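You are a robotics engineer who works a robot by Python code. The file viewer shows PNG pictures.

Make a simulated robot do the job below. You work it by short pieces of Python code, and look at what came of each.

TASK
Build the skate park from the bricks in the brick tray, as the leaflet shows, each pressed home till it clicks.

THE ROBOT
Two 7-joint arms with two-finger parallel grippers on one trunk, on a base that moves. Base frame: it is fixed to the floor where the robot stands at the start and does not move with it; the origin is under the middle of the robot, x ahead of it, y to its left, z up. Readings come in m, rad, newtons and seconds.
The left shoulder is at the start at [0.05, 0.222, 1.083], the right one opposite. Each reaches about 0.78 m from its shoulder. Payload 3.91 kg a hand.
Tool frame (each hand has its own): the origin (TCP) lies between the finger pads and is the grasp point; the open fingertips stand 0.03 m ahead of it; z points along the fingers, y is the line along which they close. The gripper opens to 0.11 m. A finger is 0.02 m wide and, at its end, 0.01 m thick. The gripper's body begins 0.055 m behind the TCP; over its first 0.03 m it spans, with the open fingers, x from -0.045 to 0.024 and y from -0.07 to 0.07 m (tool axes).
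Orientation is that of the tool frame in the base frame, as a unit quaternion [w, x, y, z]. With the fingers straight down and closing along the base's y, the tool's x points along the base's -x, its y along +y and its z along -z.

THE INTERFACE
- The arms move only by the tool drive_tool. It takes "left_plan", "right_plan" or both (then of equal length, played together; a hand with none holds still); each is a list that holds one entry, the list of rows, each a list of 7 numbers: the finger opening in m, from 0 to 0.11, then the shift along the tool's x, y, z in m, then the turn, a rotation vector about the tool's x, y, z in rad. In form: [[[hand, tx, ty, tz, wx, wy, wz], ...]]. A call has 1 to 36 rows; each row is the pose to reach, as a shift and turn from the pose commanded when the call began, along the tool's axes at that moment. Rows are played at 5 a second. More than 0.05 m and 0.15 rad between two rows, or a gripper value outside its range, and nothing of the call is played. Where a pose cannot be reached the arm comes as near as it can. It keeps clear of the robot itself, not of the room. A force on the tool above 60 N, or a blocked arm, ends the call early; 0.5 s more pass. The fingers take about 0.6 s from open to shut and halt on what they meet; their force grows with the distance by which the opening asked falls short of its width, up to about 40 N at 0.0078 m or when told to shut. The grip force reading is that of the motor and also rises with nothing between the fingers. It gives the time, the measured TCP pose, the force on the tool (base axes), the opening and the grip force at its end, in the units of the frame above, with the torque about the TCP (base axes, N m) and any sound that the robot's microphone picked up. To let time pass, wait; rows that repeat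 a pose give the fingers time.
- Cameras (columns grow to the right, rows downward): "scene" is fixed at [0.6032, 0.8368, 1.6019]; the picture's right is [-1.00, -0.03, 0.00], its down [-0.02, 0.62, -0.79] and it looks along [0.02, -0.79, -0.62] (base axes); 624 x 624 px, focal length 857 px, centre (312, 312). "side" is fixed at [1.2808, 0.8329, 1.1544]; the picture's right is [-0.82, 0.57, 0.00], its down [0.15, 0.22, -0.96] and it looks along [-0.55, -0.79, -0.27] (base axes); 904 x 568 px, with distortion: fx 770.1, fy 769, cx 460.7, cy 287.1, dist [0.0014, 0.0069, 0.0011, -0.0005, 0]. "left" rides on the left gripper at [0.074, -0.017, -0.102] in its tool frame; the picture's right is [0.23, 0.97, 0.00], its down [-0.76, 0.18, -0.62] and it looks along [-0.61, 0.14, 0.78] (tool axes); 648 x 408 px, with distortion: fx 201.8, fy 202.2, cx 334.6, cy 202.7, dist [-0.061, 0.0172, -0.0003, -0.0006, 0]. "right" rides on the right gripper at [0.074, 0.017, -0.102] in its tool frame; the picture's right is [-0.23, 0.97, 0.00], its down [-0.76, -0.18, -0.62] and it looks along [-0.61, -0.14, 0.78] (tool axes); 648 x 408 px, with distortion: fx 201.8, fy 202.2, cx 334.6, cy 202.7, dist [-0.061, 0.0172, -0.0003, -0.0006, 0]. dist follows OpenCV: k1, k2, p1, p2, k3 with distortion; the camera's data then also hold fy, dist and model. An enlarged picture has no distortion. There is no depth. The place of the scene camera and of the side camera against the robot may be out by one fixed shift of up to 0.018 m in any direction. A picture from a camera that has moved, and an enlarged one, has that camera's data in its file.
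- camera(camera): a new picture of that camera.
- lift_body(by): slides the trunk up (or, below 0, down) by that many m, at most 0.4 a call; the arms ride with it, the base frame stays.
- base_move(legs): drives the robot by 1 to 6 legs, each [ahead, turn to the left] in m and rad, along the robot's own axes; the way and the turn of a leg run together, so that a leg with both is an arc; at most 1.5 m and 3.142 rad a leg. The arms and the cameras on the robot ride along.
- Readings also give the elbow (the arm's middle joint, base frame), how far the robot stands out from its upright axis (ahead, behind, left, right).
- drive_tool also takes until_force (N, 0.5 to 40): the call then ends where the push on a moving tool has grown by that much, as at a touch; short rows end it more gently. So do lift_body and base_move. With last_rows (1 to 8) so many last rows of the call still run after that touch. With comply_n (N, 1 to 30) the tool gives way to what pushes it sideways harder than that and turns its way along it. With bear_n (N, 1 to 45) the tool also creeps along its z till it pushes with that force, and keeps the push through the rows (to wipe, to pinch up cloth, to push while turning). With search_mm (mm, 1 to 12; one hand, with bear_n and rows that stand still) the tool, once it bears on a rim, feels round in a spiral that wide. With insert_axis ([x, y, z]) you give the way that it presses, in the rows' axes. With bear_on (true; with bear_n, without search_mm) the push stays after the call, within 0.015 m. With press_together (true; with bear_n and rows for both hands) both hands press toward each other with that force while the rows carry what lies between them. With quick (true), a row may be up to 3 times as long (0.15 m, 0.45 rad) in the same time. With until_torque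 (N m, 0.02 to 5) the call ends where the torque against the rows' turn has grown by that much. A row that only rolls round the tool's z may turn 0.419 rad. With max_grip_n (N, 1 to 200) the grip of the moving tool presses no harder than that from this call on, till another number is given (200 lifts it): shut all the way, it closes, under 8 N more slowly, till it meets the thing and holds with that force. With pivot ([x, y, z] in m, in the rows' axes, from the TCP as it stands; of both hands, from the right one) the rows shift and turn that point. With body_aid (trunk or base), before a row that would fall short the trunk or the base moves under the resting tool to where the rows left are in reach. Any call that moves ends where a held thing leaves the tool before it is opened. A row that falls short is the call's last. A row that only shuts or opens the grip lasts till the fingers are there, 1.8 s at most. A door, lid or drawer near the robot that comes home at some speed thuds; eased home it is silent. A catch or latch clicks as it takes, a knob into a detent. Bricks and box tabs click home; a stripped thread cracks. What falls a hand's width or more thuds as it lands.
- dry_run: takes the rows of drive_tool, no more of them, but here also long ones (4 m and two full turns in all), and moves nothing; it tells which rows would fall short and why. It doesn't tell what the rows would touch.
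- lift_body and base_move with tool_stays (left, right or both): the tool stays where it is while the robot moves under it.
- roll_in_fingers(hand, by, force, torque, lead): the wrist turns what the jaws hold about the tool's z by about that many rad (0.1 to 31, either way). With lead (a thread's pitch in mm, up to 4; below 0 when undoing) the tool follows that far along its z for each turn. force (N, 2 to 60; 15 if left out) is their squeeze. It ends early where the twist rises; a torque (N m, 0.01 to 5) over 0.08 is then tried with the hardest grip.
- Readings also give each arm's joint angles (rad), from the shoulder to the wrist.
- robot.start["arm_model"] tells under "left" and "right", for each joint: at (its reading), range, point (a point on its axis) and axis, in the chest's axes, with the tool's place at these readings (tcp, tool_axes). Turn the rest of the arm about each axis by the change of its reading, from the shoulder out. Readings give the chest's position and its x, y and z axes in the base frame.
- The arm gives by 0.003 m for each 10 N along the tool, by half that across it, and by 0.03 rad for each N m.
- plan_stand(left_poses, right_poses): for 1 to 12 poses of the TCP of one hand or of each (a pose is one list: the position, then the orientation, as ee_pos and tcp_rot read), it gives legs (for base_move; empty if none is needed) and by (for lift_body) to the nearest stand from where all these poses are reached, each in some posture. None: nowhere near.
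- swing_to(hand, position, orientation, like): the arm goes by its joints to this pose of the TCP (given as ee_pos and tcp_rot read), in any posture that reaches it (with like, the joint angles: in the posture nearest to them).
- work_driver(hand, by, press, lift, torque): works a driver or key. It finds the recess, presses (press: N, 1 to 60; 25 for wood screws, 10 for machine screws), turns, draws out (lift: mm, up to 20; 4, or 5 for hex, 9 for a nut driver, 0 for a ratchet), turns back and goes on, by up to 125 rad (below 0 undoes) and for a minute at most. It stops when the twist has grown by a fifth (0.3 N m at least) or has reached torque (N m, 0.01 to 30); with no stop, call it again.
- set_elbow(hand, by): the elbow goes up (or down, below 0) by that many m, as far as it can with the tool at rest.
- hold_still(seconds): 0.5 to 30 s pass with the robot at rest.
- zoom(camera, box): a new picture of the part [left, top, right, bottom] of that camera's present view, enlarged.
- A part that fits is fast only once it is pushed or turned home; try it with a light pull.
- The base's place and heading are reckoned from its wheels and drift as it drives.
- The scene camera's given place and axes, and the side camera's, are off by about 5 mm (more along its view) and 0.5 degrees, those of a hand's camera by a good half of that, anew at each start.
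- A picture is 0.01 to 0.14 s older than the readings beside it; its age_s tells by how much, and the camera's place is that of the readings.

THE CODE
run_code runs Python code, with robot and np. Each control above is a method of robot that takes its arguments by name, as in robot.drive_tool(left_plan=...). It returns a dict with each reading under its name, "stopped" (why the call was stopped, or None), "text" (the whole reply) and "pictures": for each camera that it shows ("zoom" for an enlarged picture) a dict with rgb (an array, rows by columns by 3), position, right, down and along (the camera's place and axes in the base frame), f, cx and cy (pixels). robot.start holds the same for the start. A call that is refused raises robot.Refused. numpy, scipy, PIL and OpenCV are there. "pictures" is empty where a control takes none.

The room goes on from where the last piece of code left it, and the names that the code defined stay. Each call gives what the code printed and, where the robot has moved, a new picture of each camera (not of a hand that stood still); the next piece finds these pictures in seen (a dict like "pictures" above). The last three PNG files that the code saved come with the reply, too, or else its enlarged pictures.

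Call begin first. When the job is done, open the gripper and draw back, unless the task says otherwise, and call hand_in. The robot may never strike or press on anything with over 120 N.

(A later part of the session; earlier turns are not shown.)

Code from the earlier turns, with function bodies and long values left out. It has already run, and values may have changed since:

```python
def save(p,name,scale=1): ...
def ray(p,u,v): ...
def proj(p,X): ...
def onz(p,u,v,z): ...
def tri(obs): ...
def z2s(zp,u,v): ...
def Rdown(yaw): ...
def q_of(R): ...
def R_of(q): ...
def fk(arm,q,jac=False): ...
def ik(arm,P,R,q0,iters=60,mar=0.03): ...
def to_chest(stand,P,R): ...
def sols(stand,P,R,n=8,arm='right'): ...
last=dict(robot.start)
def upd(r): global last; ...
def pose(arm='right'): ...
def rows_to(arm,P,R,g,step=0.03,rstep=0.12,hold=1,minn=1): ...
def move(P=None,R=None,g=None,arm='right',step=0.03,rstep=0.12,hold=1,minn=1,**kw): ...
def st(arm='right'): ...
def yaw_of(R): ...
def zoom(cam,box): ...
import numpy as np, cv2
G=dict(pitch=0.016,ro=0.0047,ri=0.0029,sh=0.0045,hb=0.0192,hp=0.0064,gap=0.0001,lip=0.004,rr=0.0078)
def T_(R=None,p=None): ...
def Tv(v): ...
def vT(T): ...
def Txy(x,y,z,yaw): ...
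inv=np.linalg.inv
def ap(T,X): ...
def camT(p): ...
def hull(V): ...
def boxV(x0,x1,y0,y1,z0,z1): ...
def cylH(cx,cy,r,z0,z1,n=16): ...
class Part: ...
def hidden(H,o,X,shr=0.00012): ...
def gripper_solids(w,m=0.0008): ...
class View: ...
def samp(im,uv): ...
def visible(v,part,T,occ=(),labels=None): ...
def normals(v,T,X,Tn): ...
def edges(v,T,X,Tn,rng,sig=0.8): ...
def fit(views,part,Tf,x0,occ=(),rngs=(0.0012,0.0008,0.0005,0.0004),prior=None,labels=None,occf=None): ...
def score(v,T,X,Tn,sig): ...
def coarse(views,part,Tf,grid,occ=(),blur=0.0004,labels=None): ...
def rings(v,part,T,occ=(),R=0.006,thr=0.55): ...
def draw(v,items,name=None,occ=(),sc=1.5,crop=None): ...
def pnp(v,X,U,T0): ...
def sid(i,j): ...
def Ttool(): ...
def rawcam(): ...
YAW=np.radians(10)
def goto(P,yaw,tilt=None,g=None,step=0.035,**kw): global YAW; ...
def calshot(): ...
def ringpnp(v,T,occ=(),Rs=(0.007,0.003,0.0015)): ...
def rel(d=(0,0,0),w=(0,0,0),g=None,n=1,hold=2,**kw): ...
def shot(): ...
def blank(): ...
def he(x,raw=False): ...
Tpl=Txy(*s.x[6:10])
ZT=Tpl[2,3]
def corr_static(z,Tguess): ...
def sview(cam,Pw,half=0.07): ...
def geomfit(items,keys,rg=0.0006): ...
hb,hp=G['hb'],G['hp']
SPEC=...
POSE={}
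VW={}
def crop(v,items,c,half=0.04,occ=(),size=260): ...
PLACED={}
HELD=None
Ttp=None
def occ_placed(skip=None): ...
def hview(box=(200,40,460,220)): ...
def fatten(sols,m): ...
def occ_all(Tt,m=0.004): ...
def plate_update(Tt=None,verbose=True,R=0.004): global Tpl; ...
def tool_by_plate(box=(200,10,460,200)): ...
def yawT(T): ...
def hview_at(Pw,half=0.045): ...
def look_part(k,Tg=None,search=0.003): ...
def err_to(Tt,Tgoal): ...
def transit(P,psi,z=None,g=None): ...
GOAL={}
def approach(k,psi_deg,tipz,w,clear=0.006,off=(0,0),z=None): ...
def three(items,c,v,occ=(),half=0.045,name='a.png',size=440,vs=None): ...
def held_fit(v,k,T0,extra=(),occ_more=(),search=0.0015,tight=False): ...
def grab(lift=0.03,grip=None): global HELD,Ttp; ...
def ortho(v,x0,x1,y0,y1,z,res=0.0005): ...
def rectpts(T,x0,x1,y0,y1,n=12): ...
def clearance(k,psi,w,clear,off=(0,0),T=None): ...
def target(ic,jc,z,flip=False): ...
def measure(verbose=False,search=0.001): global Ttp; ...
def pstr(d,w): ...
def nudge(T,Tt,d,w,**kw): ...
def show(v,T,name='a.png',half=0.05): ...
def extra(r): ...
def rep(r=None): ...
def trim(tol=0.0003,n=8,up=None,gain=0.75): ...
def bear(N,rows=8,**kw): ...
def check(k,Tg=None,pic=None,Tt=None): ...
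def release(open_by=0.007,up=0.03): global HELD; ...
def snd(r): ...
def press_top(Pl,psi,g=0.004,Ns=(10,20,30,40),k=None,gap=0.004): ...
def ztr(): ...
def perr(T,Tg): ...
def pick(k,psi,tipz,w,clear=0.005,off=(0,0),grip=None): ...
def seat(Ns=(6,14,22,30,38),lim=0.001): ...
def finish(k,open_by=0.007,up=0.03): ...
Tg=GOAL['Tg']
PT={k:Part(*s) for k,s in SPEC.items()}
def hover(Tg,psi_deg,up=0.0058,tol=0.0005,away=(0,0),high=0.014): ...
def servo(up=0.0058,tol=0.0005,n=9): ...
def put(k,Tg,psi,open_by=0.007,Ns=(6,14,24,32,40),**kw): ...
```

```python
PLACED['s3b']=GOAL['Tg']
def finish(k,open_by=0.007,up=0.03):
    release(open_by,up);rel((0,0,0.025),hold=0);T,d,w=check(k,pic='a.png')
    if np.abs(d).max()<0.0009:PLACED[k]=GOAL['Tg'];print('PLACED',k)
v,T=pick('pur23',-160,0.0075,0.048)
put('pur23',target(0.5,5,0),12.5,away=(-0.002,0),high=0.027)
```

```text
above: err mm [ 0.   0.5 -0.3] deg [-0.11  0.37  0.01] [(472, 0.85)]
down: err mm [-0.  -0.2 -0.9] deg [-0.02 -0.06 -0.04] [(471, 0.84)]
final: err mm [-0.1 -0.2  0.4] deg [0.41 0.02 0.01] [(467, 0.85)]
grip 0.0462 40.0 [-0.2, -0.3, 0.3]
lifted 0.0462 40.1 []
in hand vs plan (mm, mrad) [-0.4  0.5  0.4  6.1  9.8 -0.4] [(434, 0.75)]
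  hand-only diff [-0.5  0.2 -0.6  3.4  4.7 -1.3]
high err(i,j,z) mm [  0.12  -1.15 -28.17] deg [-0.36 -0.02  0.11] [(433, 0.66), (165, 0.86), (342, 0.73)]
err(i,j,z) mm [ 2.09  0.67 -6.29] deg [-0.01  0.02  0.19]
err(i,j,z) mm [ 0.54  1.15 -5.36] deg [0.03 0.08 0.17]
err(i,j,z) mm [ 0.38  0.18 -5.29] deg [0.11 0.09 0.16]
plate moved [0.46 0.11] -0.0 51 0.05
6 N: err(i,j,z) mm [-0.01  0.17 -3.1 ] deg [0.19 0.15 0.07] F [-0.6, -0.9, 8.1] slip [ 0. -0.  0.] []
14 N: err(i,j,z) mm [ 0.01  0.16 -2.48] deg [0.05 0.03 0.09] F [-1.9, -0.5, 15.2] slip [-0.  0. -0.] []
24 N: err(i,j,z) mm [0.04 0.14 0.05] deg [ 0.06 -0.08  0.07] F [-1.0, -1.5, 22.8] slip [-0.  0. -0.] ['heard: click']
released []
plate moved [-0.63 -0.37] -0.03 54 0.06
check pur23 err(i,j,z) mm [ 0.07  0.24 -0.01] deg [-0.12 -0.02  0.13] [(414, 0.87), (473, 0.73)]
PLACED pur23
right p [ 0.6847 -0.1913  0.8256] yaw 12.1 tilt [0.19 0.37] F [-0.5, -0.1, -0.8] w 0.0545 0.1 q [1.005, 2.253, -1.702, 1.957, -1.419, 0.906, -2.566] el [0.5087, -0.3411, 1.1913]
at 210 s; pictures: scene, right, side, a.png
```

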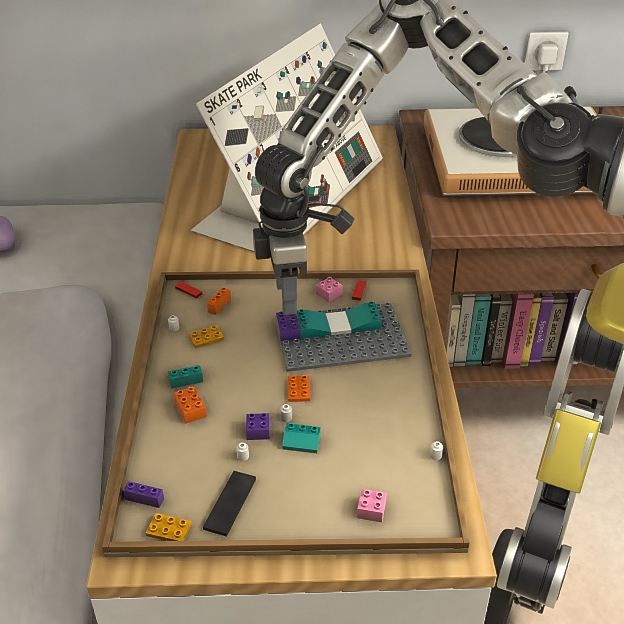

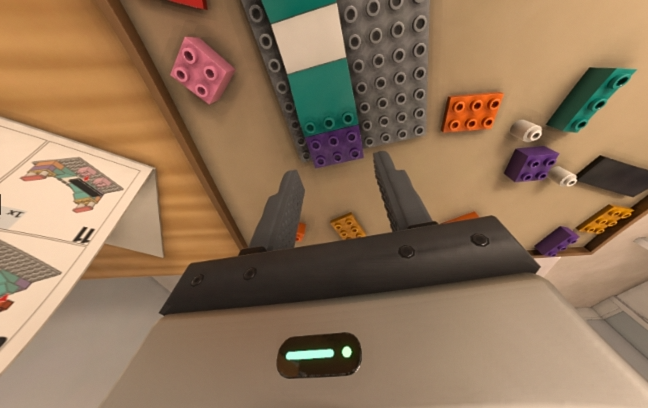

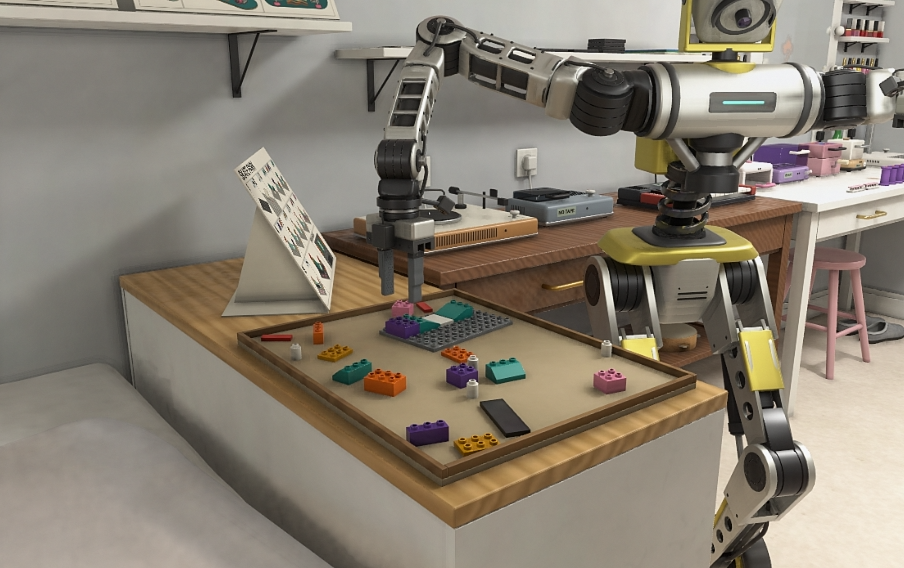

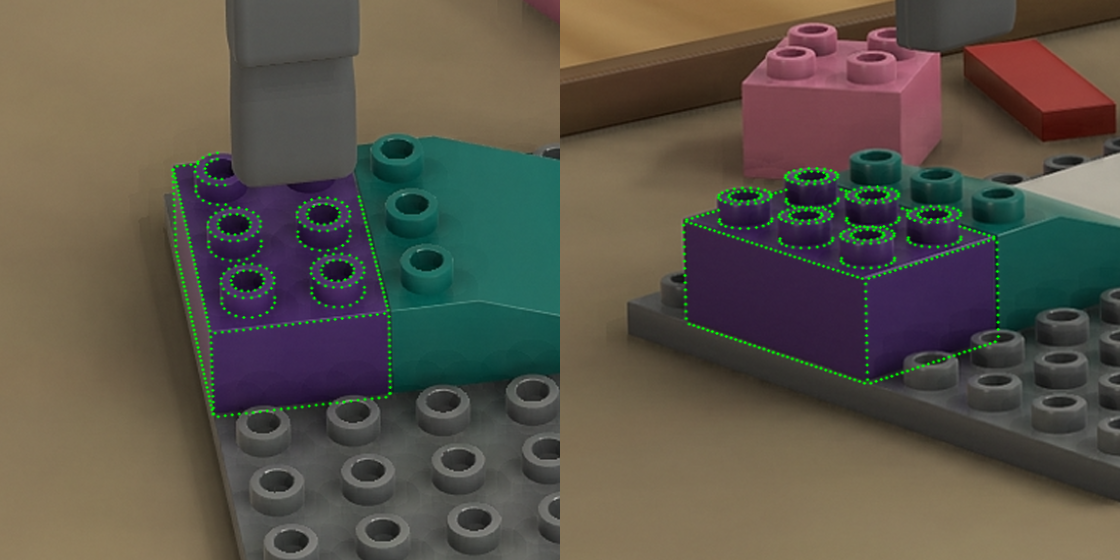

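```python
v,T=pick('or23',-152,0.0075,0.048)
put('or23',target(10.5,5,0),-167.5,away=(0.002,0),high=0.027)
```

```text
above: err mm [-0.7  0.1 -1.2] deg [-0.24  0.21  0.09] [(472, 0.81)]
down: err mm [-0.2 -0.1 -1. ] deg [0.24 0.23 0.1 ] [(471, 0.85)]
final: err mm [-0.5  0.1 -0.1] deg [-0.16 -0.21  0.02] [(466, 0.85)]
grip 0.0461 40.0 [-0.5, 0.2, 1.0]
lifted 0.0461 40.4 []
in hand vs plan (mm, mrad) [-0.7  0.4 -0.3 -2.1  6.4 -1.3] [(435, 0.79)]
  hand-only diff [-0.4  0.  -0.4 -1.7  4.5  0.3]
high err(i,j,z) mm [ -1.63   0.31 -27.8 ] deg [-0.66  0.07  0.19] [(434, 0.78), (233, 0.8), (355, 0.67)]
err(i,j,z) mm [-3.9  -0.1  -5.55] deg [-0.1  -0.29  0.09]
err(i,j,z) mm [-1.22  0.22 -5.72] deg [ 0.01 -0.18 -0.2 ]
err(i,j,z) mm [-0.23  0.13 -5.61] deg [-0.05 -0.2  -0.22]
plate moved [-0.59 -0.23] 0.17 46 0.05
6 N: err(i,j,z) mm [ 0.18  0.06 -2.98] deg [-0.14 -0.46 -0.04] F [0.2, -0.3, 8.0] slip [ 0.  -0.   0.1] []
14 N: err(i,j,z) mm [ 0.2   0.07 -1.73] deg [-0.21 -0.58 -0.01] F [0.3, -0.6, 10.7] slip [0. 0. 0.] []
24 N: err(i,j,z) mm [0.14 0.08 0.2 ] deg [ 0.03 -0.15  0.04] F [1.6, -0.8, 22.3] slip [-0.1  0.   0. ] ['heard: click']
released []
check or23 err(i,j,z) mm [ 0.12 -0.    0.24] deg [-0.06 -0.06 -0.21] [(379, 0.88), (378, 0.75)]
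PLACED or23
right p [ 0.5288 -0.2254  0.8251] yaw -167.6 tilt [-0.58  0.05] F [1.2, 0.1, 0.6] w 0.0544 0.1 q [0.497, 2.48, -1.89, 2.456, -1.789, 0.302, 0.915] el [0.4787, -0.29, 1.2919]
at 238 s; pictures: scene, right, side, a.png
```

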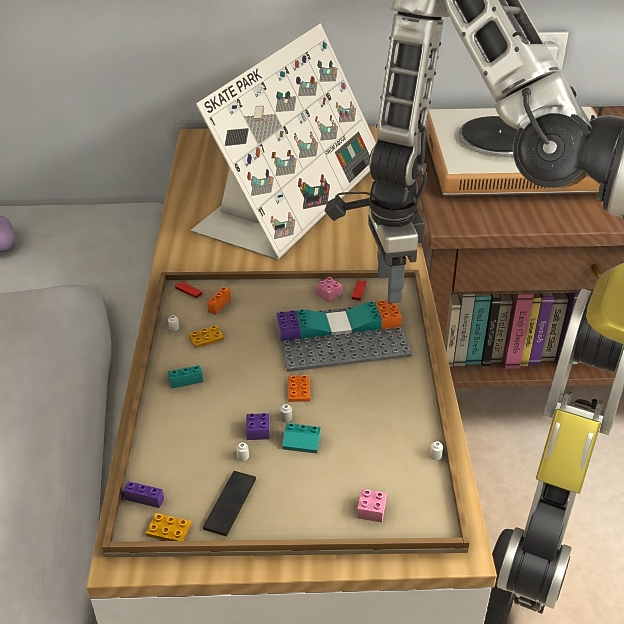

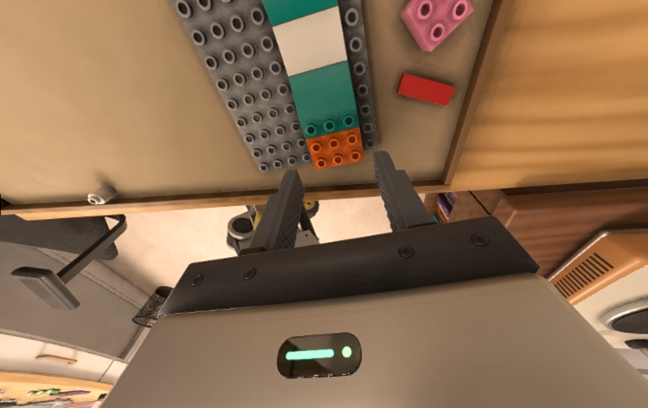

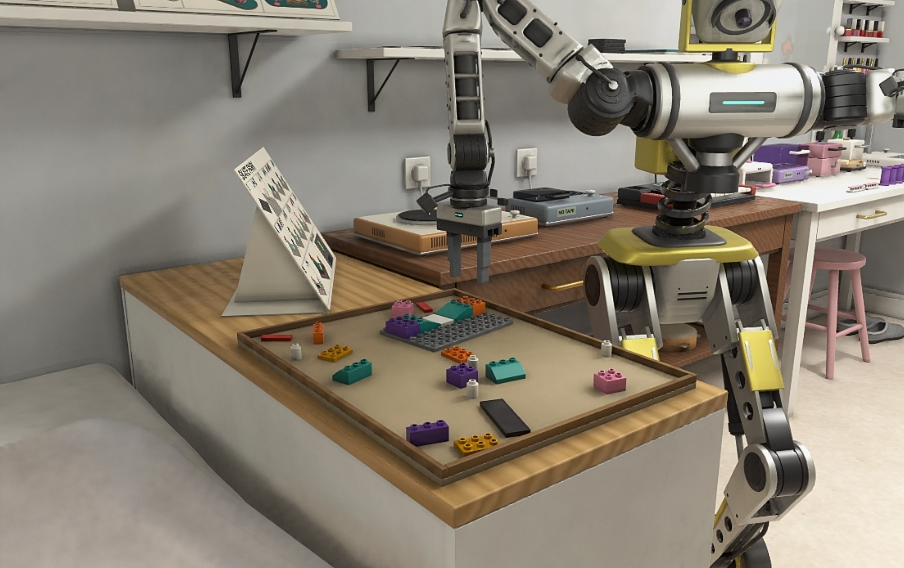

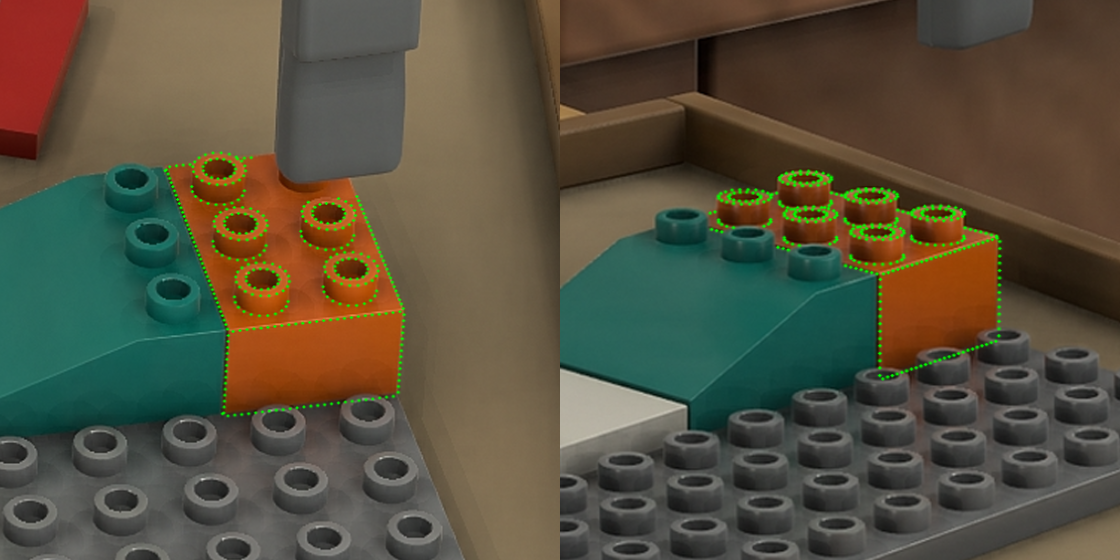

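```python
def trunk(z):
    by=z-last['chest position'][2]
    if abs(by)>0.01:
        r=upd(robot.lift_body(by=float(by),tool_stays='right'));print('trunk',r['chest position'],r['stopped'],snd(r))
goto((0.60,-0.13,0.83),np.radians(-140),hold=0)
trunk(1.15)
v,T=pick('s2b',-97,0.005,0.048,clear=0.004)
put('s2b',target(1.5,5,hb),12.5)
```

```text
trunk [0.1204, -0.0674, 1.1447] None []
above: err mm [ 0.6  0.8 -0.3] deg [-0.08  0.19  0.21] [(352, 0.82)]
down: err mm [-1.6  0.9 -1.1] deg [-0.06 -0.18 -0.03] [(353, 0.86)]
final: err mm [-0.4 -0.3 -0.2] deg [-0.1  -0.18  0.01] [(347, 0.88)]
grip 0.0466 40.4 [0.1, 0.2, 0.1]
lifted 0.0466 40.5 []
in hand vs plan (mm, mrad) [-0.5  0.4 -0.2 -4.3  7.3 -2.1] [(325, 0.82)]
  hand-only diff [-0.5  0.1 -0.6  1.5  5.7  0.1]
high err(i,j,z) mm [ -2.14   1.84 -13.65] deg [-0.08 -0.55 -0.15] [(309, 0.65), (153, 0.87), (257, 0.73)]
err(i,j,z) mm [ 0.67 -0.25 -5.66] deg [ 0.08 -0.08 -0.17]
err(i,j,z) mm [-0.31  0.07 -5.79] deg [0.17 0.18 0.17]
6 N: err(i,j,z) mm [-0.41 -1.16 -4.2 ] deg [ 0.17 -0.07  0.22] F [0.1, -1.8, 7.5] slip [-0.  0.  0.] []
off line
NOT SEATED
right p [ 0.6675 -0.196   0.7924] yaw 12.5 tilt [-0.57 -0.06] F [0.1, -1.8, 7.5] w 0.0465 39.7 q [0.436, 2.021, -1.648, 1.892, -1.269, 0.389, -2.555] el [0.5782, -0.2627, 1.2462]
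at 256 s; pictures: scene, right, left, side, a.png
```

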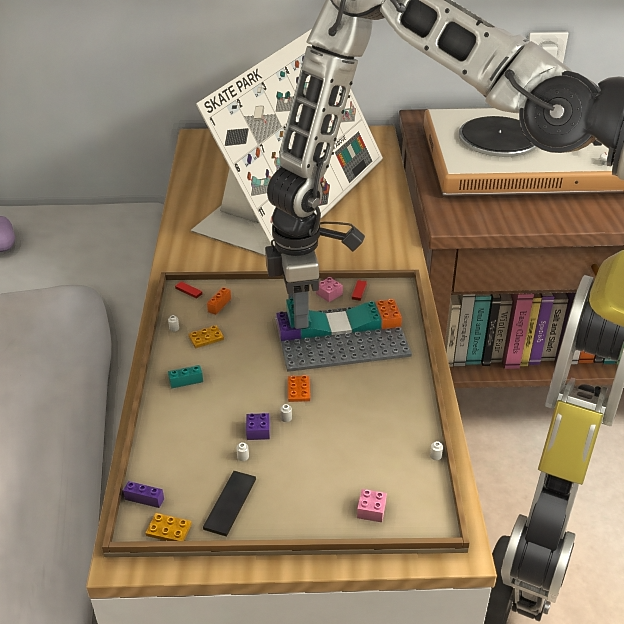

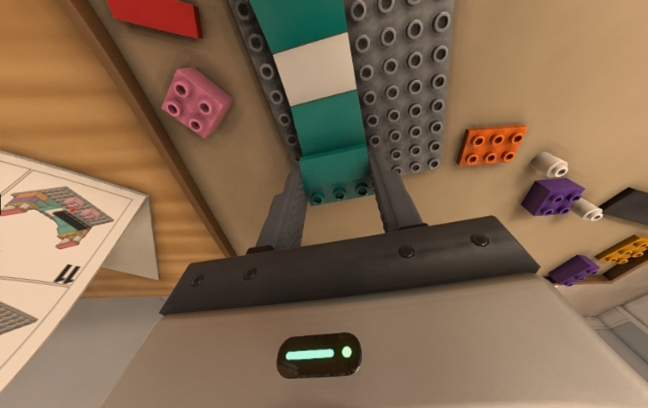

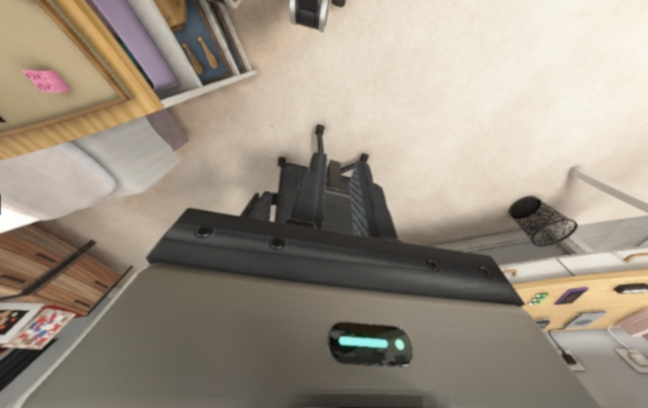

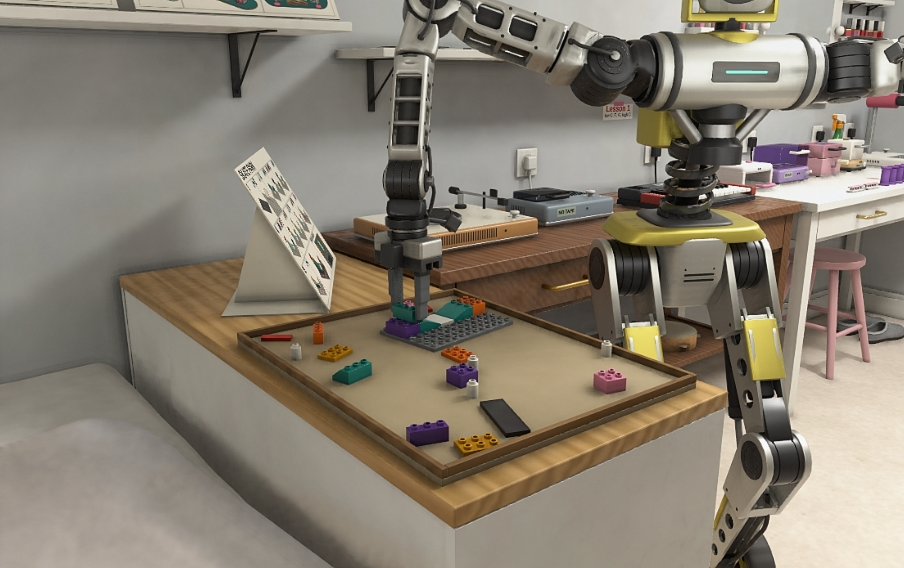

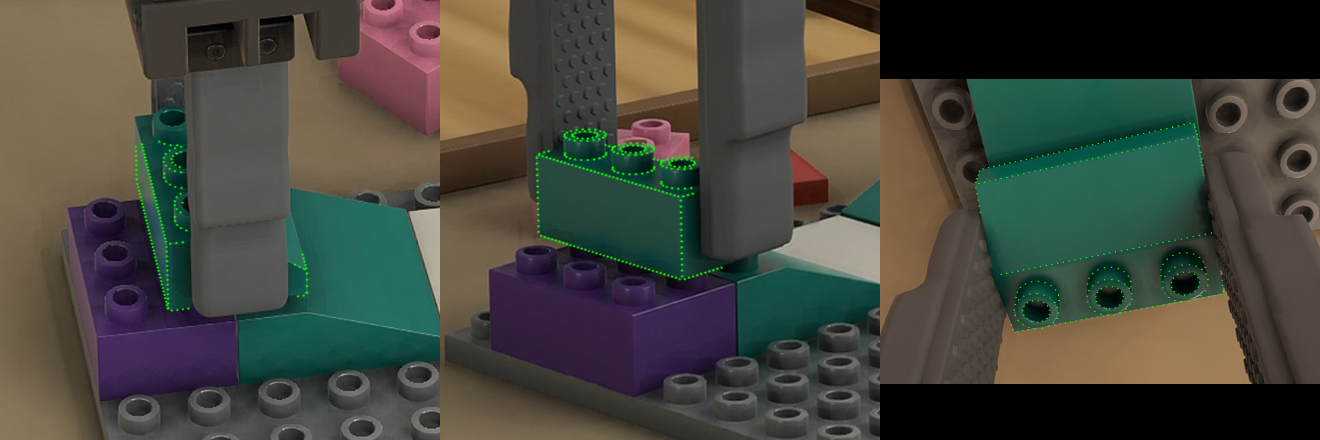

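```python
def seat_retry(Ns=(6,14,24,32,40),tries=4,first=True):
    for t in range(tries):
        if t>0 or not first:
            v,T=GOAL['last'];d,w=perr(T,GOAL['Tg'])
            if d[2]>-0.0036:print('sunk but not home');return False
            F=max(0,last['right_ft_force'][2]);rel((0,0,F*0.0003+0.0008));servo(0.0053,0.0004)
        if seat(Ns,lim=0.0008):return True
    return False
def put(k,Tg,psi,open_by=0.007,Ns=(6,14,24,32,40),**kw):
    v,T=hover(Tg,psi,**kw);d,w=perr(T,GOAL['Tg'])
    if np.linalg.norm(d[:2])<0.0008 and seat_retry(Ns):finish(k,open_by)
    else:print('NOT SEATED');show(*GOAL['last'])
    st()
if seat_retry(first=False):finish('s2b')
else:show(*GOAL['last'])
```

```text
err(i,j,z) mm [-0.39 -0.59 -5.14] deg [0.19 0.19 0.14]
err(i,j,z) mm [-0.24  0.33 -5.25] deg [0.19 0.13 0.16]
err(i,j,z) mm [-0.22  0.38 -5.16] deg [0.21 0.12 0.14]
err(i,j,z) mm [ 0.13 -0.57 -5.11] deg [-0.14 -0.13 -0.19]
err(i,j,z) mm [ 0.24 -0.65 -5.11] deg [-0.17 -0.08 -0.17]
err(i,j,z) mm [ 0.23 -0.66 -5.11] deg [-0.22 -0.08 -0.15]
err(i,j,z) mm [ 0.25  0.66 -4.96] deg [ 0.25 -0.28  0.33]
err(i,j,z) mm [-0.03  0.55 -4.97] deg [ 0.02  0.1  -0.03]
err(i,j,z) mm [ 0.06  0.53 -5.04] deg [-0.    0.07 -0.01]
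6 N: err(i,j,z) mm [-0.66 -0.18 -4.32] deg [ 0.06 -0.06 -0.  ] F [-0.9, 0.5, 4.6] slip [ 0. -0.  0.] []
14 N: err(i,j,z) mm [-0.65 -0.18 -4.24] deg [ 0.05 -0.26  0.01] F [-2.2, -0.6, 14.7] slip [ 0.  0. -0.] []
plate moved [0.14 0.02] 0.01 48 0.05
24 N: err(i,j,z) mm [-0.67 -0.21 -4.12] deg [ 0.05 -0.5   0.05] F [-3.7, -1.1, 24.4] slip [ 0.  0. -0.] []
plate moved [0.13 0.01] 0.01 48 0.06
32 N: err(i,j,z) mm [-0.63 -0.21 -4.06] deg [ 0.05 -0.72  0.09] F [-5.2, 0.1, 34.1] slip [-0.  0.  0.] []
plate moved [-0.56 -0.26] 0.01 48 0.06
40 N: err(i,j,z) mm [0.15 0.14 0.06] deg [ 0.07 -0.31  0.07] F [-1.5, -0.7, 42.7] slip [0.  0.  0.4] ['heard: click']
released []
check s2b err(i,j,z) mm [0.07 0.21 0.03] deg [-0.13 -0.03  0.1 ] [(349, 0.87), (297, 0.71)]
PLACED s2b
at 277 s; pictures: scene, right, side, a.png
```

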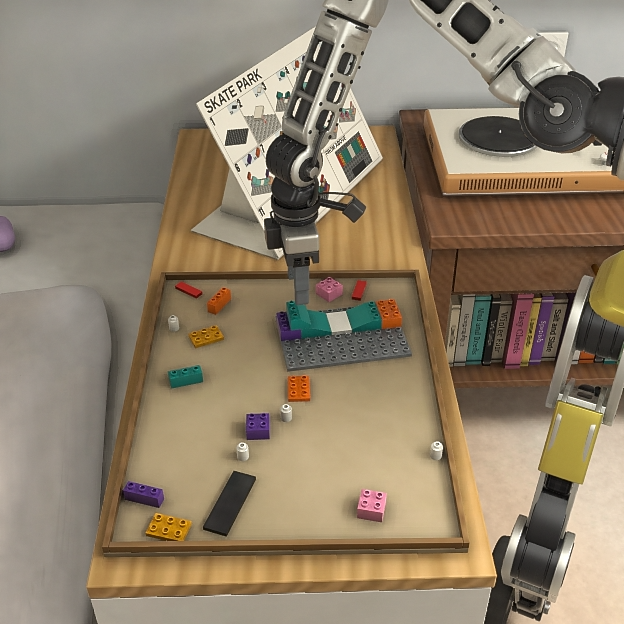

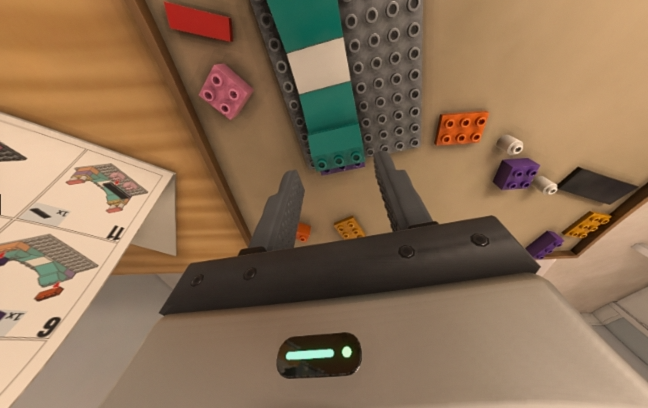

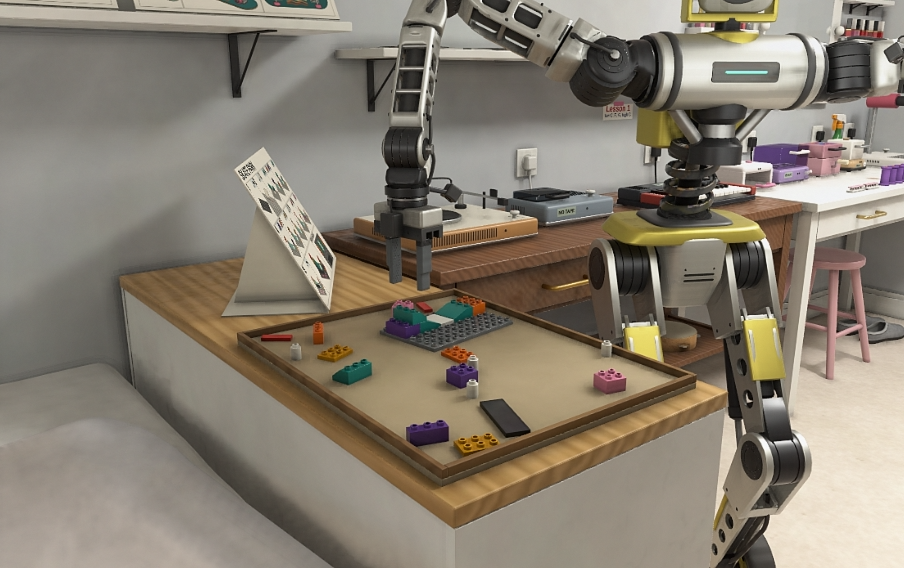

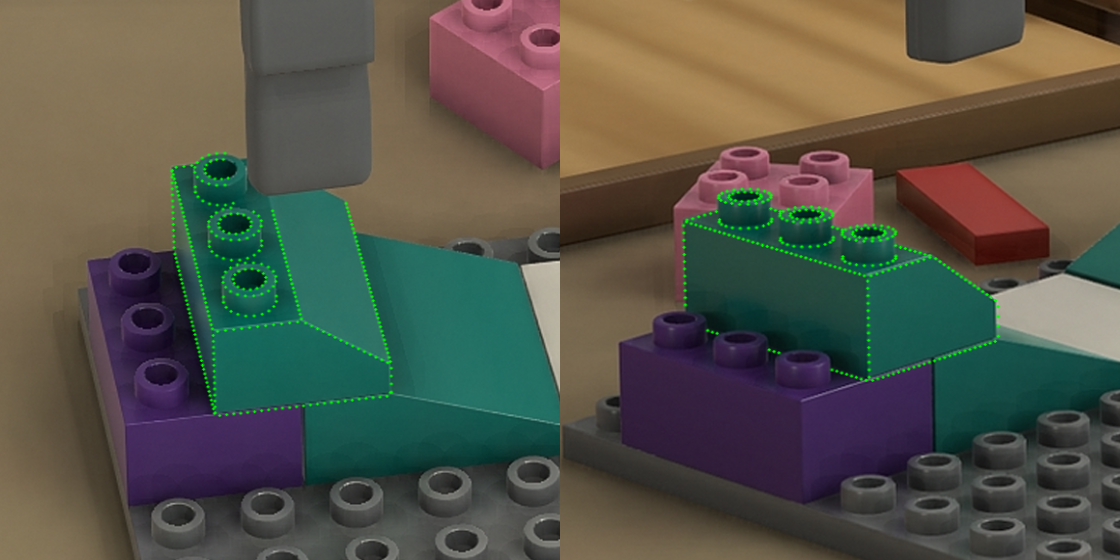

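```python
def seat(Ns=(5,14,24,32,40),lim=0.001):
    clicked=False
    for N in Ns:
        r=bear(N);s=snd(r);v,T=measure(search=0.001);d,w=perr(T,GOAL['Tg']);GOAL['last']=(v,T)
        print(N,'N:',pstr(d,w),'F',r['right_ft_force'],'slip',np.round(v.slip[:3]*1000,1),s)
        clicked|=any('click' in x for x in s)
        if clicked and d[2]>-0.0006:return True
        if d[2]<-0.0038 and (np.linalg.norm(d[:2])>0.0005 or N>=24):print('on the stud tops');return False
        if np.linalg.norm(d[:2])>lim or np.abs(w).max()>0.04:print('off line');return False
    return False
def seat_retry(Ns=(5,14,24,32,40),tries=6,first=True):
    for t in range(tries):
        if t>0 or not first:
            v,T=GOAL['last'];d,w=perr(T,GOAL['Tg'])
            if d[2]>-0.0036:print('sunk but not home');return False
            F=max(0,last['right_ft_force'][2]);rel([d[0]*0.7,d[1]*0.7,F*0.0003+0.0005]);servo(0.005,0.0005,n=5)
        if seat(Ns,lim=0.0008):return True
    return False
def put(k,Tg,psi,open_by=0.007,Ns=(5,14,24,32,40),**kw):
    v,T=hover(Tg,psi,**kw);d,w=perr(T,GOAL['Tg'])
    if np.linalg.norm(d[:2])<0.001 and seat_retry(Ns):finish(k,open_by)
    else:print('NOT SEATED');show(*GOAL['last'])
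    st()
v,T=pick('s2a',-251,0.005,0.048)
put('s2a',target(9.5,5,hb,True),-167.5)
```

```text
above: err mm [ 2.2  1.6 -1.1] deg [-0.17  0.02  0.13] [(353, 0.88)]
above: err mm [-0.7  0.2 -0.5] deg [ 0.18  0.09 -0.2 ] [(353, 0.88)]
down: err mm [ 0.   0.8 -3.4] deg [-0.2   0.07 -0.31] [(347, 0.81)]
final: err mm [-0.1  0.8 -3.5] deg [-0.23  0.01  0.11] [(347, 0.82)]
grip 0.0464 39.5 [-1.1, 0.0, 0.2]
lifted 0.0464 40.1 []
in hand vs plan (mm, mrad) [-0.8  0.5 -3.2  1.6  6.2  0.6] [(313, 0.78)]
  hand-only diff [-0.7  0.  -1.2 -6.2  3.1  2.7]
high err(i,j,z) mm [  0.34  -0.15 -13.4 ] deg [ 0.13 -0.37  0.5 ] [(308, 0.56), (115, 0.93), (240, 0.78)]
err(i,j,z) mm [ 0.23 -0.13 -5.78] deg [ 0.03 -0.19 -0.06]
plate moved [ 0.33 -0.03] 0.06 48 0.05
5 N: err(i,j,z) mm [-0.08  0.08 -3.27] deg [ 0.16 -0.31  0.17] F [0.0, 0.2, 7.4] slip [0. 0. 0.] []
14 N: err(i,j,z) mm [-0.1   0.09 -2.81] deg [ 0.11  0.06 -0.04] F [1.3, 0.6, 11.4] slip [-0.  0.  0.] []
24 N: err(i,j,z) mm [-0.13 -0.01  0.05] deg [-0.01 -0.11 -0.15] F [2.6, -0.2, 25.8] slip [-0.  -0.1 -0. ] ['heard: click']
released []
check s2a err(i,j,z) mm [-0.02  0.13 -0.07] deg [-0.35 -0.18 -0.28] [(332, 0.75), (363, 0.77)]
PLACED s2a
right p [ 0.5435 -0.223   0.8465] yaw -167.5 tilt [-0.2  -0.25] F [0.4, 0.0, 0.2] w 0.0545 0.0 q [-0.358, 2.262, -1.501, 2.379, -1.168, -0.328, 0.565] el [0.5913, -0.1475, 1.312]
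at 307 s; pictures: scene, right, side, a.png
```

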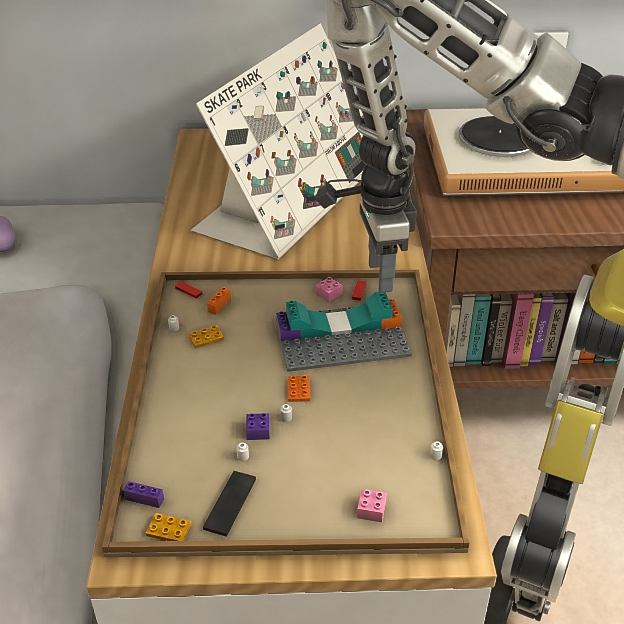

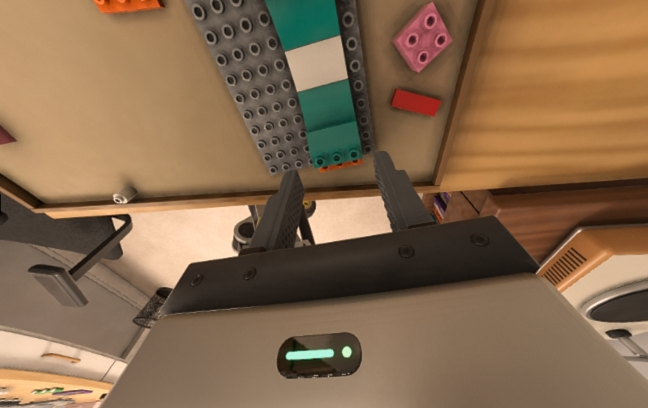

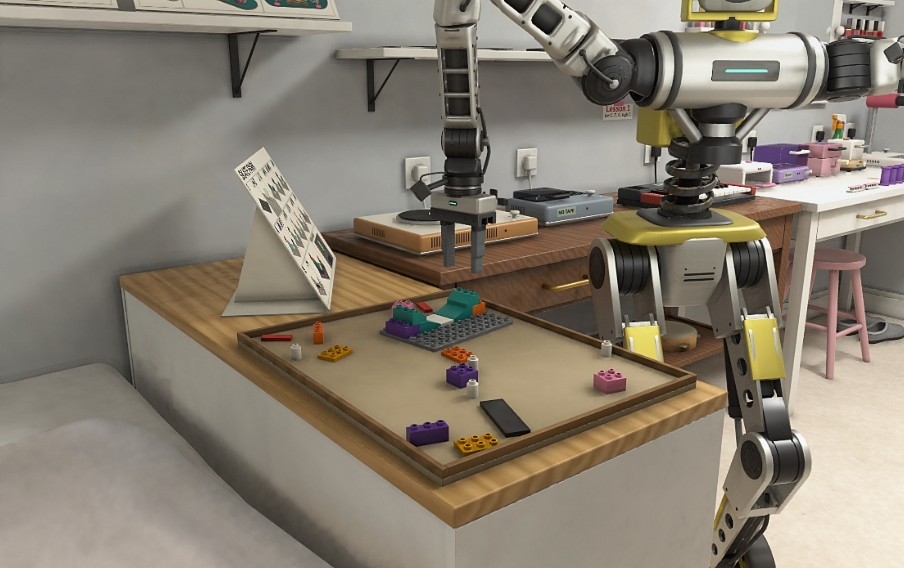

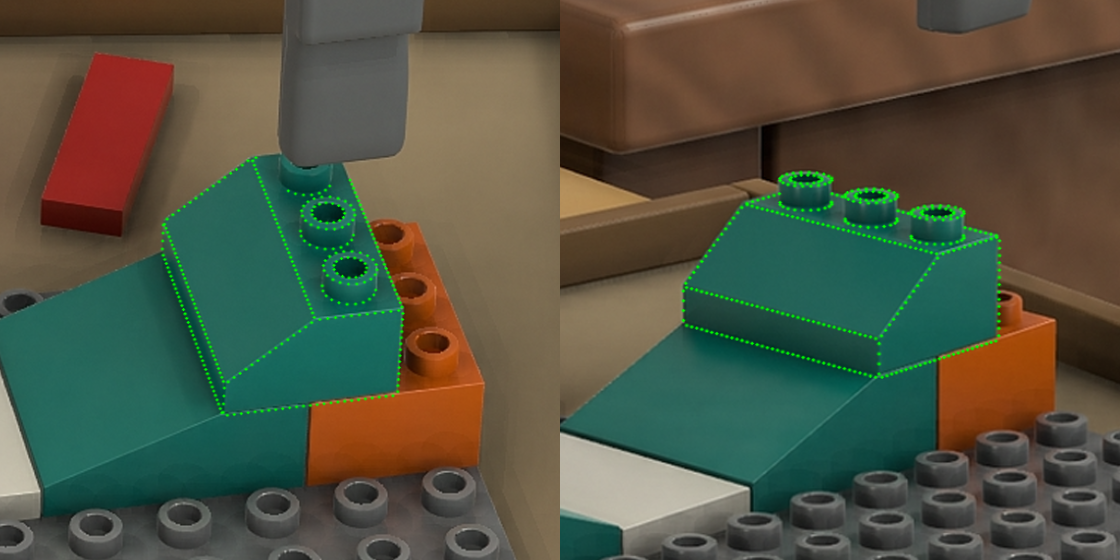

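```python
_rel=rel
def rel(*a,**k):
    r=_rel(*a,**k)
    for l in r['text'].split('\n'):
        if 'out of reach' in l or 'short' in l:print('!!',l)
    return r
def home(zc,psi_deg,ez=None):
    p,R=pose();z=max(ztr(),0.83)
    if p[2]<z-0.004:move([p[0],p[1],z],None,step=0.025,hold=0)
    goto((0.68,-0.12,z),np.radians(psi_deg),hold=0);trunk(zc)
    by=(last['chest position'][2]+0.02 if ez is None else ez)-last['right_elbow'][2]
    if abs(by)>0.03:r=upd(robot.set_elbow(hand='right',by=float(by)));print(snd(r))
    st()
home(1.10,-90)
v,T=pick('or13',-25,0.005,0.048,off=(-0.0035,0))
print('brick in tool',np.round(Ttp[:3,3]*1000,1))
put('or13',target(0,5,hb),12.5,away=(-0.002,0),high=0.027)
```

```text
trunk [0.1217, -0.0664, 1.0992] None []
['right hand out of reach, approached as far as the arm can: row 1']
right p [ 0.6801 -0.1196  0.8282] yaw -89.9 tilt [-0.08 -0.08] F [0.0, 0.5, -0.1] w 0.0545 0.1 q [-0.731, 2.557, -1.035, 2.016, -2.196, -0.466, 0.74] el [0.5744, -0.0285, 1.2735]
above: err mm [ 0.2 -0.9 -0.9] deg [ 0.24  0.   -0.09] [(306, 0.88)]
above: err mm [ 1.3 -0.3  0. ] deg [-0.28  0.03 -0.13] [(304, 0.85)]
above: err mm [-1.   0.2  0.1] deg [ 0.18 -0.02 -0.1 ] [(306, 0.88)]
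down: err mm [ 1.7  0.3 -2.6] deg [-0.04 -0.01  0.22] [(304, 0.8)]
final: err mm [-0.2 -1.1  0.1] deg [-0.07  0.03  0.23] [(305, 0.77)]
grip 0.047 39.2 [0.0, 0.4, 0.9]
lifted 0.047 40.2 []
in hand vs plan (mm, mrad) [-0.9  0.5  0.   2.8 13.   4. ] [(258, 0.89)]
brick in tool [ 2.6 -0.5 35.5]
  hand-only diff [-0.4  0.3 -0.9  7.8 -8.1 -4.2]
high err(i,j,z) mm [  0.87   2.75 -29.13] deg [ 0.21 -0.7  -0.33] [(279, 0.73), (171, 0.69)]
err(i,j,z) mm [ 0.61  0.38 -6.57] deg [-0.41  1.3   0.33]
err(i,j,z) mm [ 0.55  0.69 -5.55] deg [0.03 0.78 0.36]
err(i,j,z) mm [ 0.47 -0.47 -5.47] deg [ 0.03  0.15 -0.21]
err(i,j,z) mm [-0.49 -0.33 -6.39] deg [-0.04  0.22 -0.12]
err(i,j,z) mm [-0.15 -0.18 -5.52] deg [-0.15 -0.23 -0.1 ]
5 N: err(i,j,z) mm [ 0.09  0.94 -4.25] deg [-0.15 -0.32 -0.2 ] F [-1.2, 0.7, 4.5] slip [-0.  -0.1 -0.1] []
on the stud tops
plate moved [ 0.11 -0.05] -0.03 48 0.05
err(i,j,z) mm [-0.17  0.12 -3.47] deg [-0.05 -0.22 -0.18]
err(i,j,z) mm [-0.26 -0.05 -4.49] deg [-0.15 -0.21  0.44]
5 N: err(i,j,z) mm [-0.22  0.07 -3.24] deg [-0.23 -0.11  0.4 ] F [-0.6, 0.5, 3.7] slip [0. 0. 0.] []
14 N: err(i,j,z) mm [ 0.09  0.25 -0.16] deg [ 0.29 -1.08  0.08] F [-0.9, -0.1, 13.7] slip [-0.3 -0.2 -0.1] ['heard: click']
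released []
plate moved [-0.15  0.02] 0.01 48 0.05
check or13 err(i,j,z) mm [ 0.07  0.17 -0.31] deg [ 0.21 -0.45  0.51] [(220, 0.8), (300, 0.65)]
PLACED or13
right p [ 0.6957 -0.1883  0.8421] yaw 11.7 tilt [0.56 0.17] F [-0.6, 0.2, -0.2] w 0.055 0.2 q [-0.503, 2.416, -1.257, 1.936, -2.461, -0.469, -0.997] el [0.5804, -0.0948, 1.2807]
at 341 s; pictures: scene, right, left, side, a.png
```

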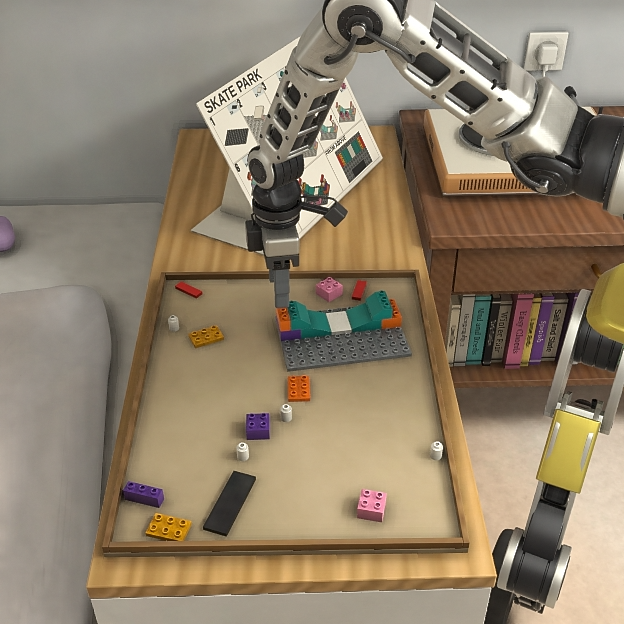

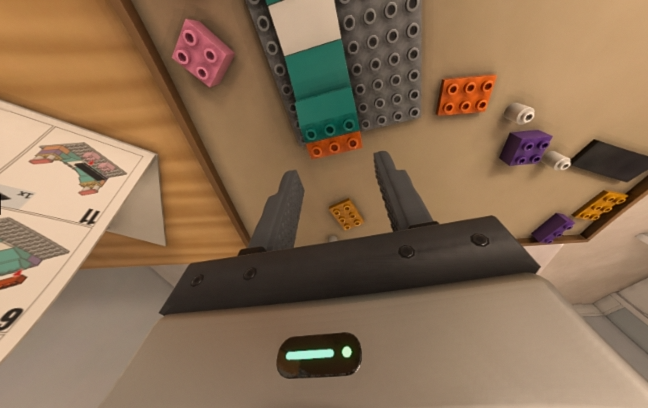

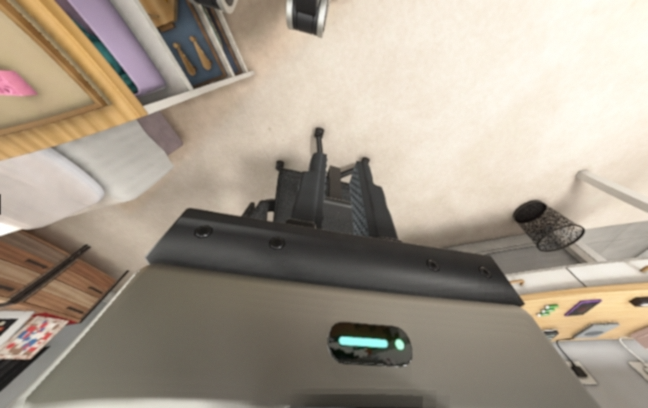

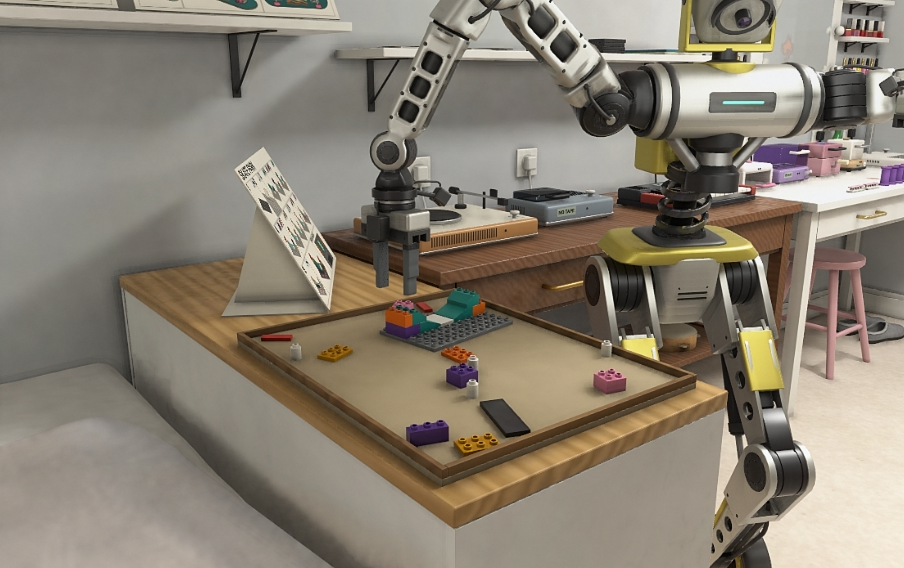

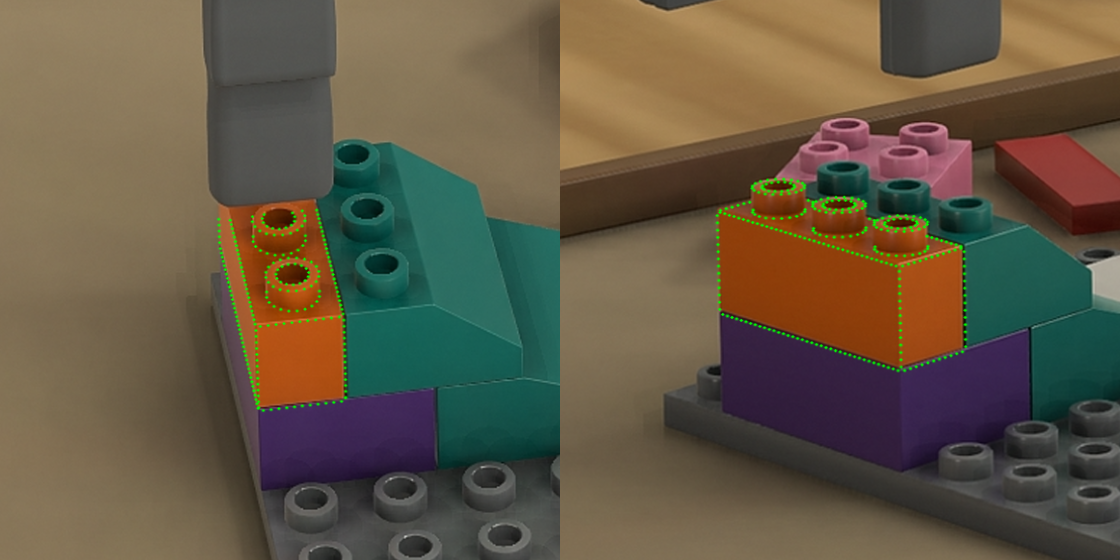

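```python
def reposture(psi_deg):
    global YAW
    p,R=pose();move([p[0],p[1],max(p[2],0.86)],None,hold=0);goto((0.70,-0.06,0.94),np.radians(psi_deg),hold=0)
    p,R=pose();stand=(*last['chest position'][:2],1.16,last['chest position'][2]);Pc,Rc=to_chest(stand,p,R)
    q,e,el=ik('right',Pc,Rc,[1.4,1.8,-1.5,1.9,-1.5,1.45,-2.2-np.radians(psi_deg)]);print('like',np.round(q,2),e)
    r=upd(robot.swing_to(hand='right',position=[float(x) for x in p],orientation=q_of(R),like=[float(x) for x in q]));print(r['stopped'],snd(r));st()
reposture(-100)
trunk(1.085)
v,T=approach('pur13',-14-180,0.006,0.016,0.005,z=ztr());st()
three([(PT['pur13'],T)],T[:3,3]+[0,0,0.01],v,v.occ)
```

```text
['right hand out of reach, approached as far as the arm can: row 6 (row 6: joint 2, 5 at its end (1 is at the shoulder); short by 0.011 m and 0.122 rad)']
like [ 1.4   2.21 -1.58  1.97 -1.53  1.39 -1.71] 0.0001231694897269561
None []
right p [ 0.6981 -0.1414  0.8873] yaw -29.2 tilt [0.06 0.22] F [0.5, -0.8, 0.0] w 0.055 0.1 q [1.314, 2.21, -1.552, 1.974, -1.503, 1.337, -1.714] el [0.5112, -0.3534, 1.1396]
trunk [0.1196, -0.0674, 1.0833] None []
above: err mm [-1.1  0.9 -1.5] deg [-0.17  0.31  0.07] [(329, 0.74)]
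above: err mm [-0.6 -0.  -0.7] deg [-0.04 -0.15  0.09] [(329, 0.82)]
right p [0.8466 0.1446 0.7895] yaw 165.6 tilt [-0.11  0.01] F [0.2, 0.8, -0.1] w 0.026 0.0 q [1.241, 0.948, -1.309, 0.562, -1.662, 1.407, 1.009] el [0.6263, -0.0365, 1.0285]
at 355 s; pictures: scene, right, left, side, a.png
```

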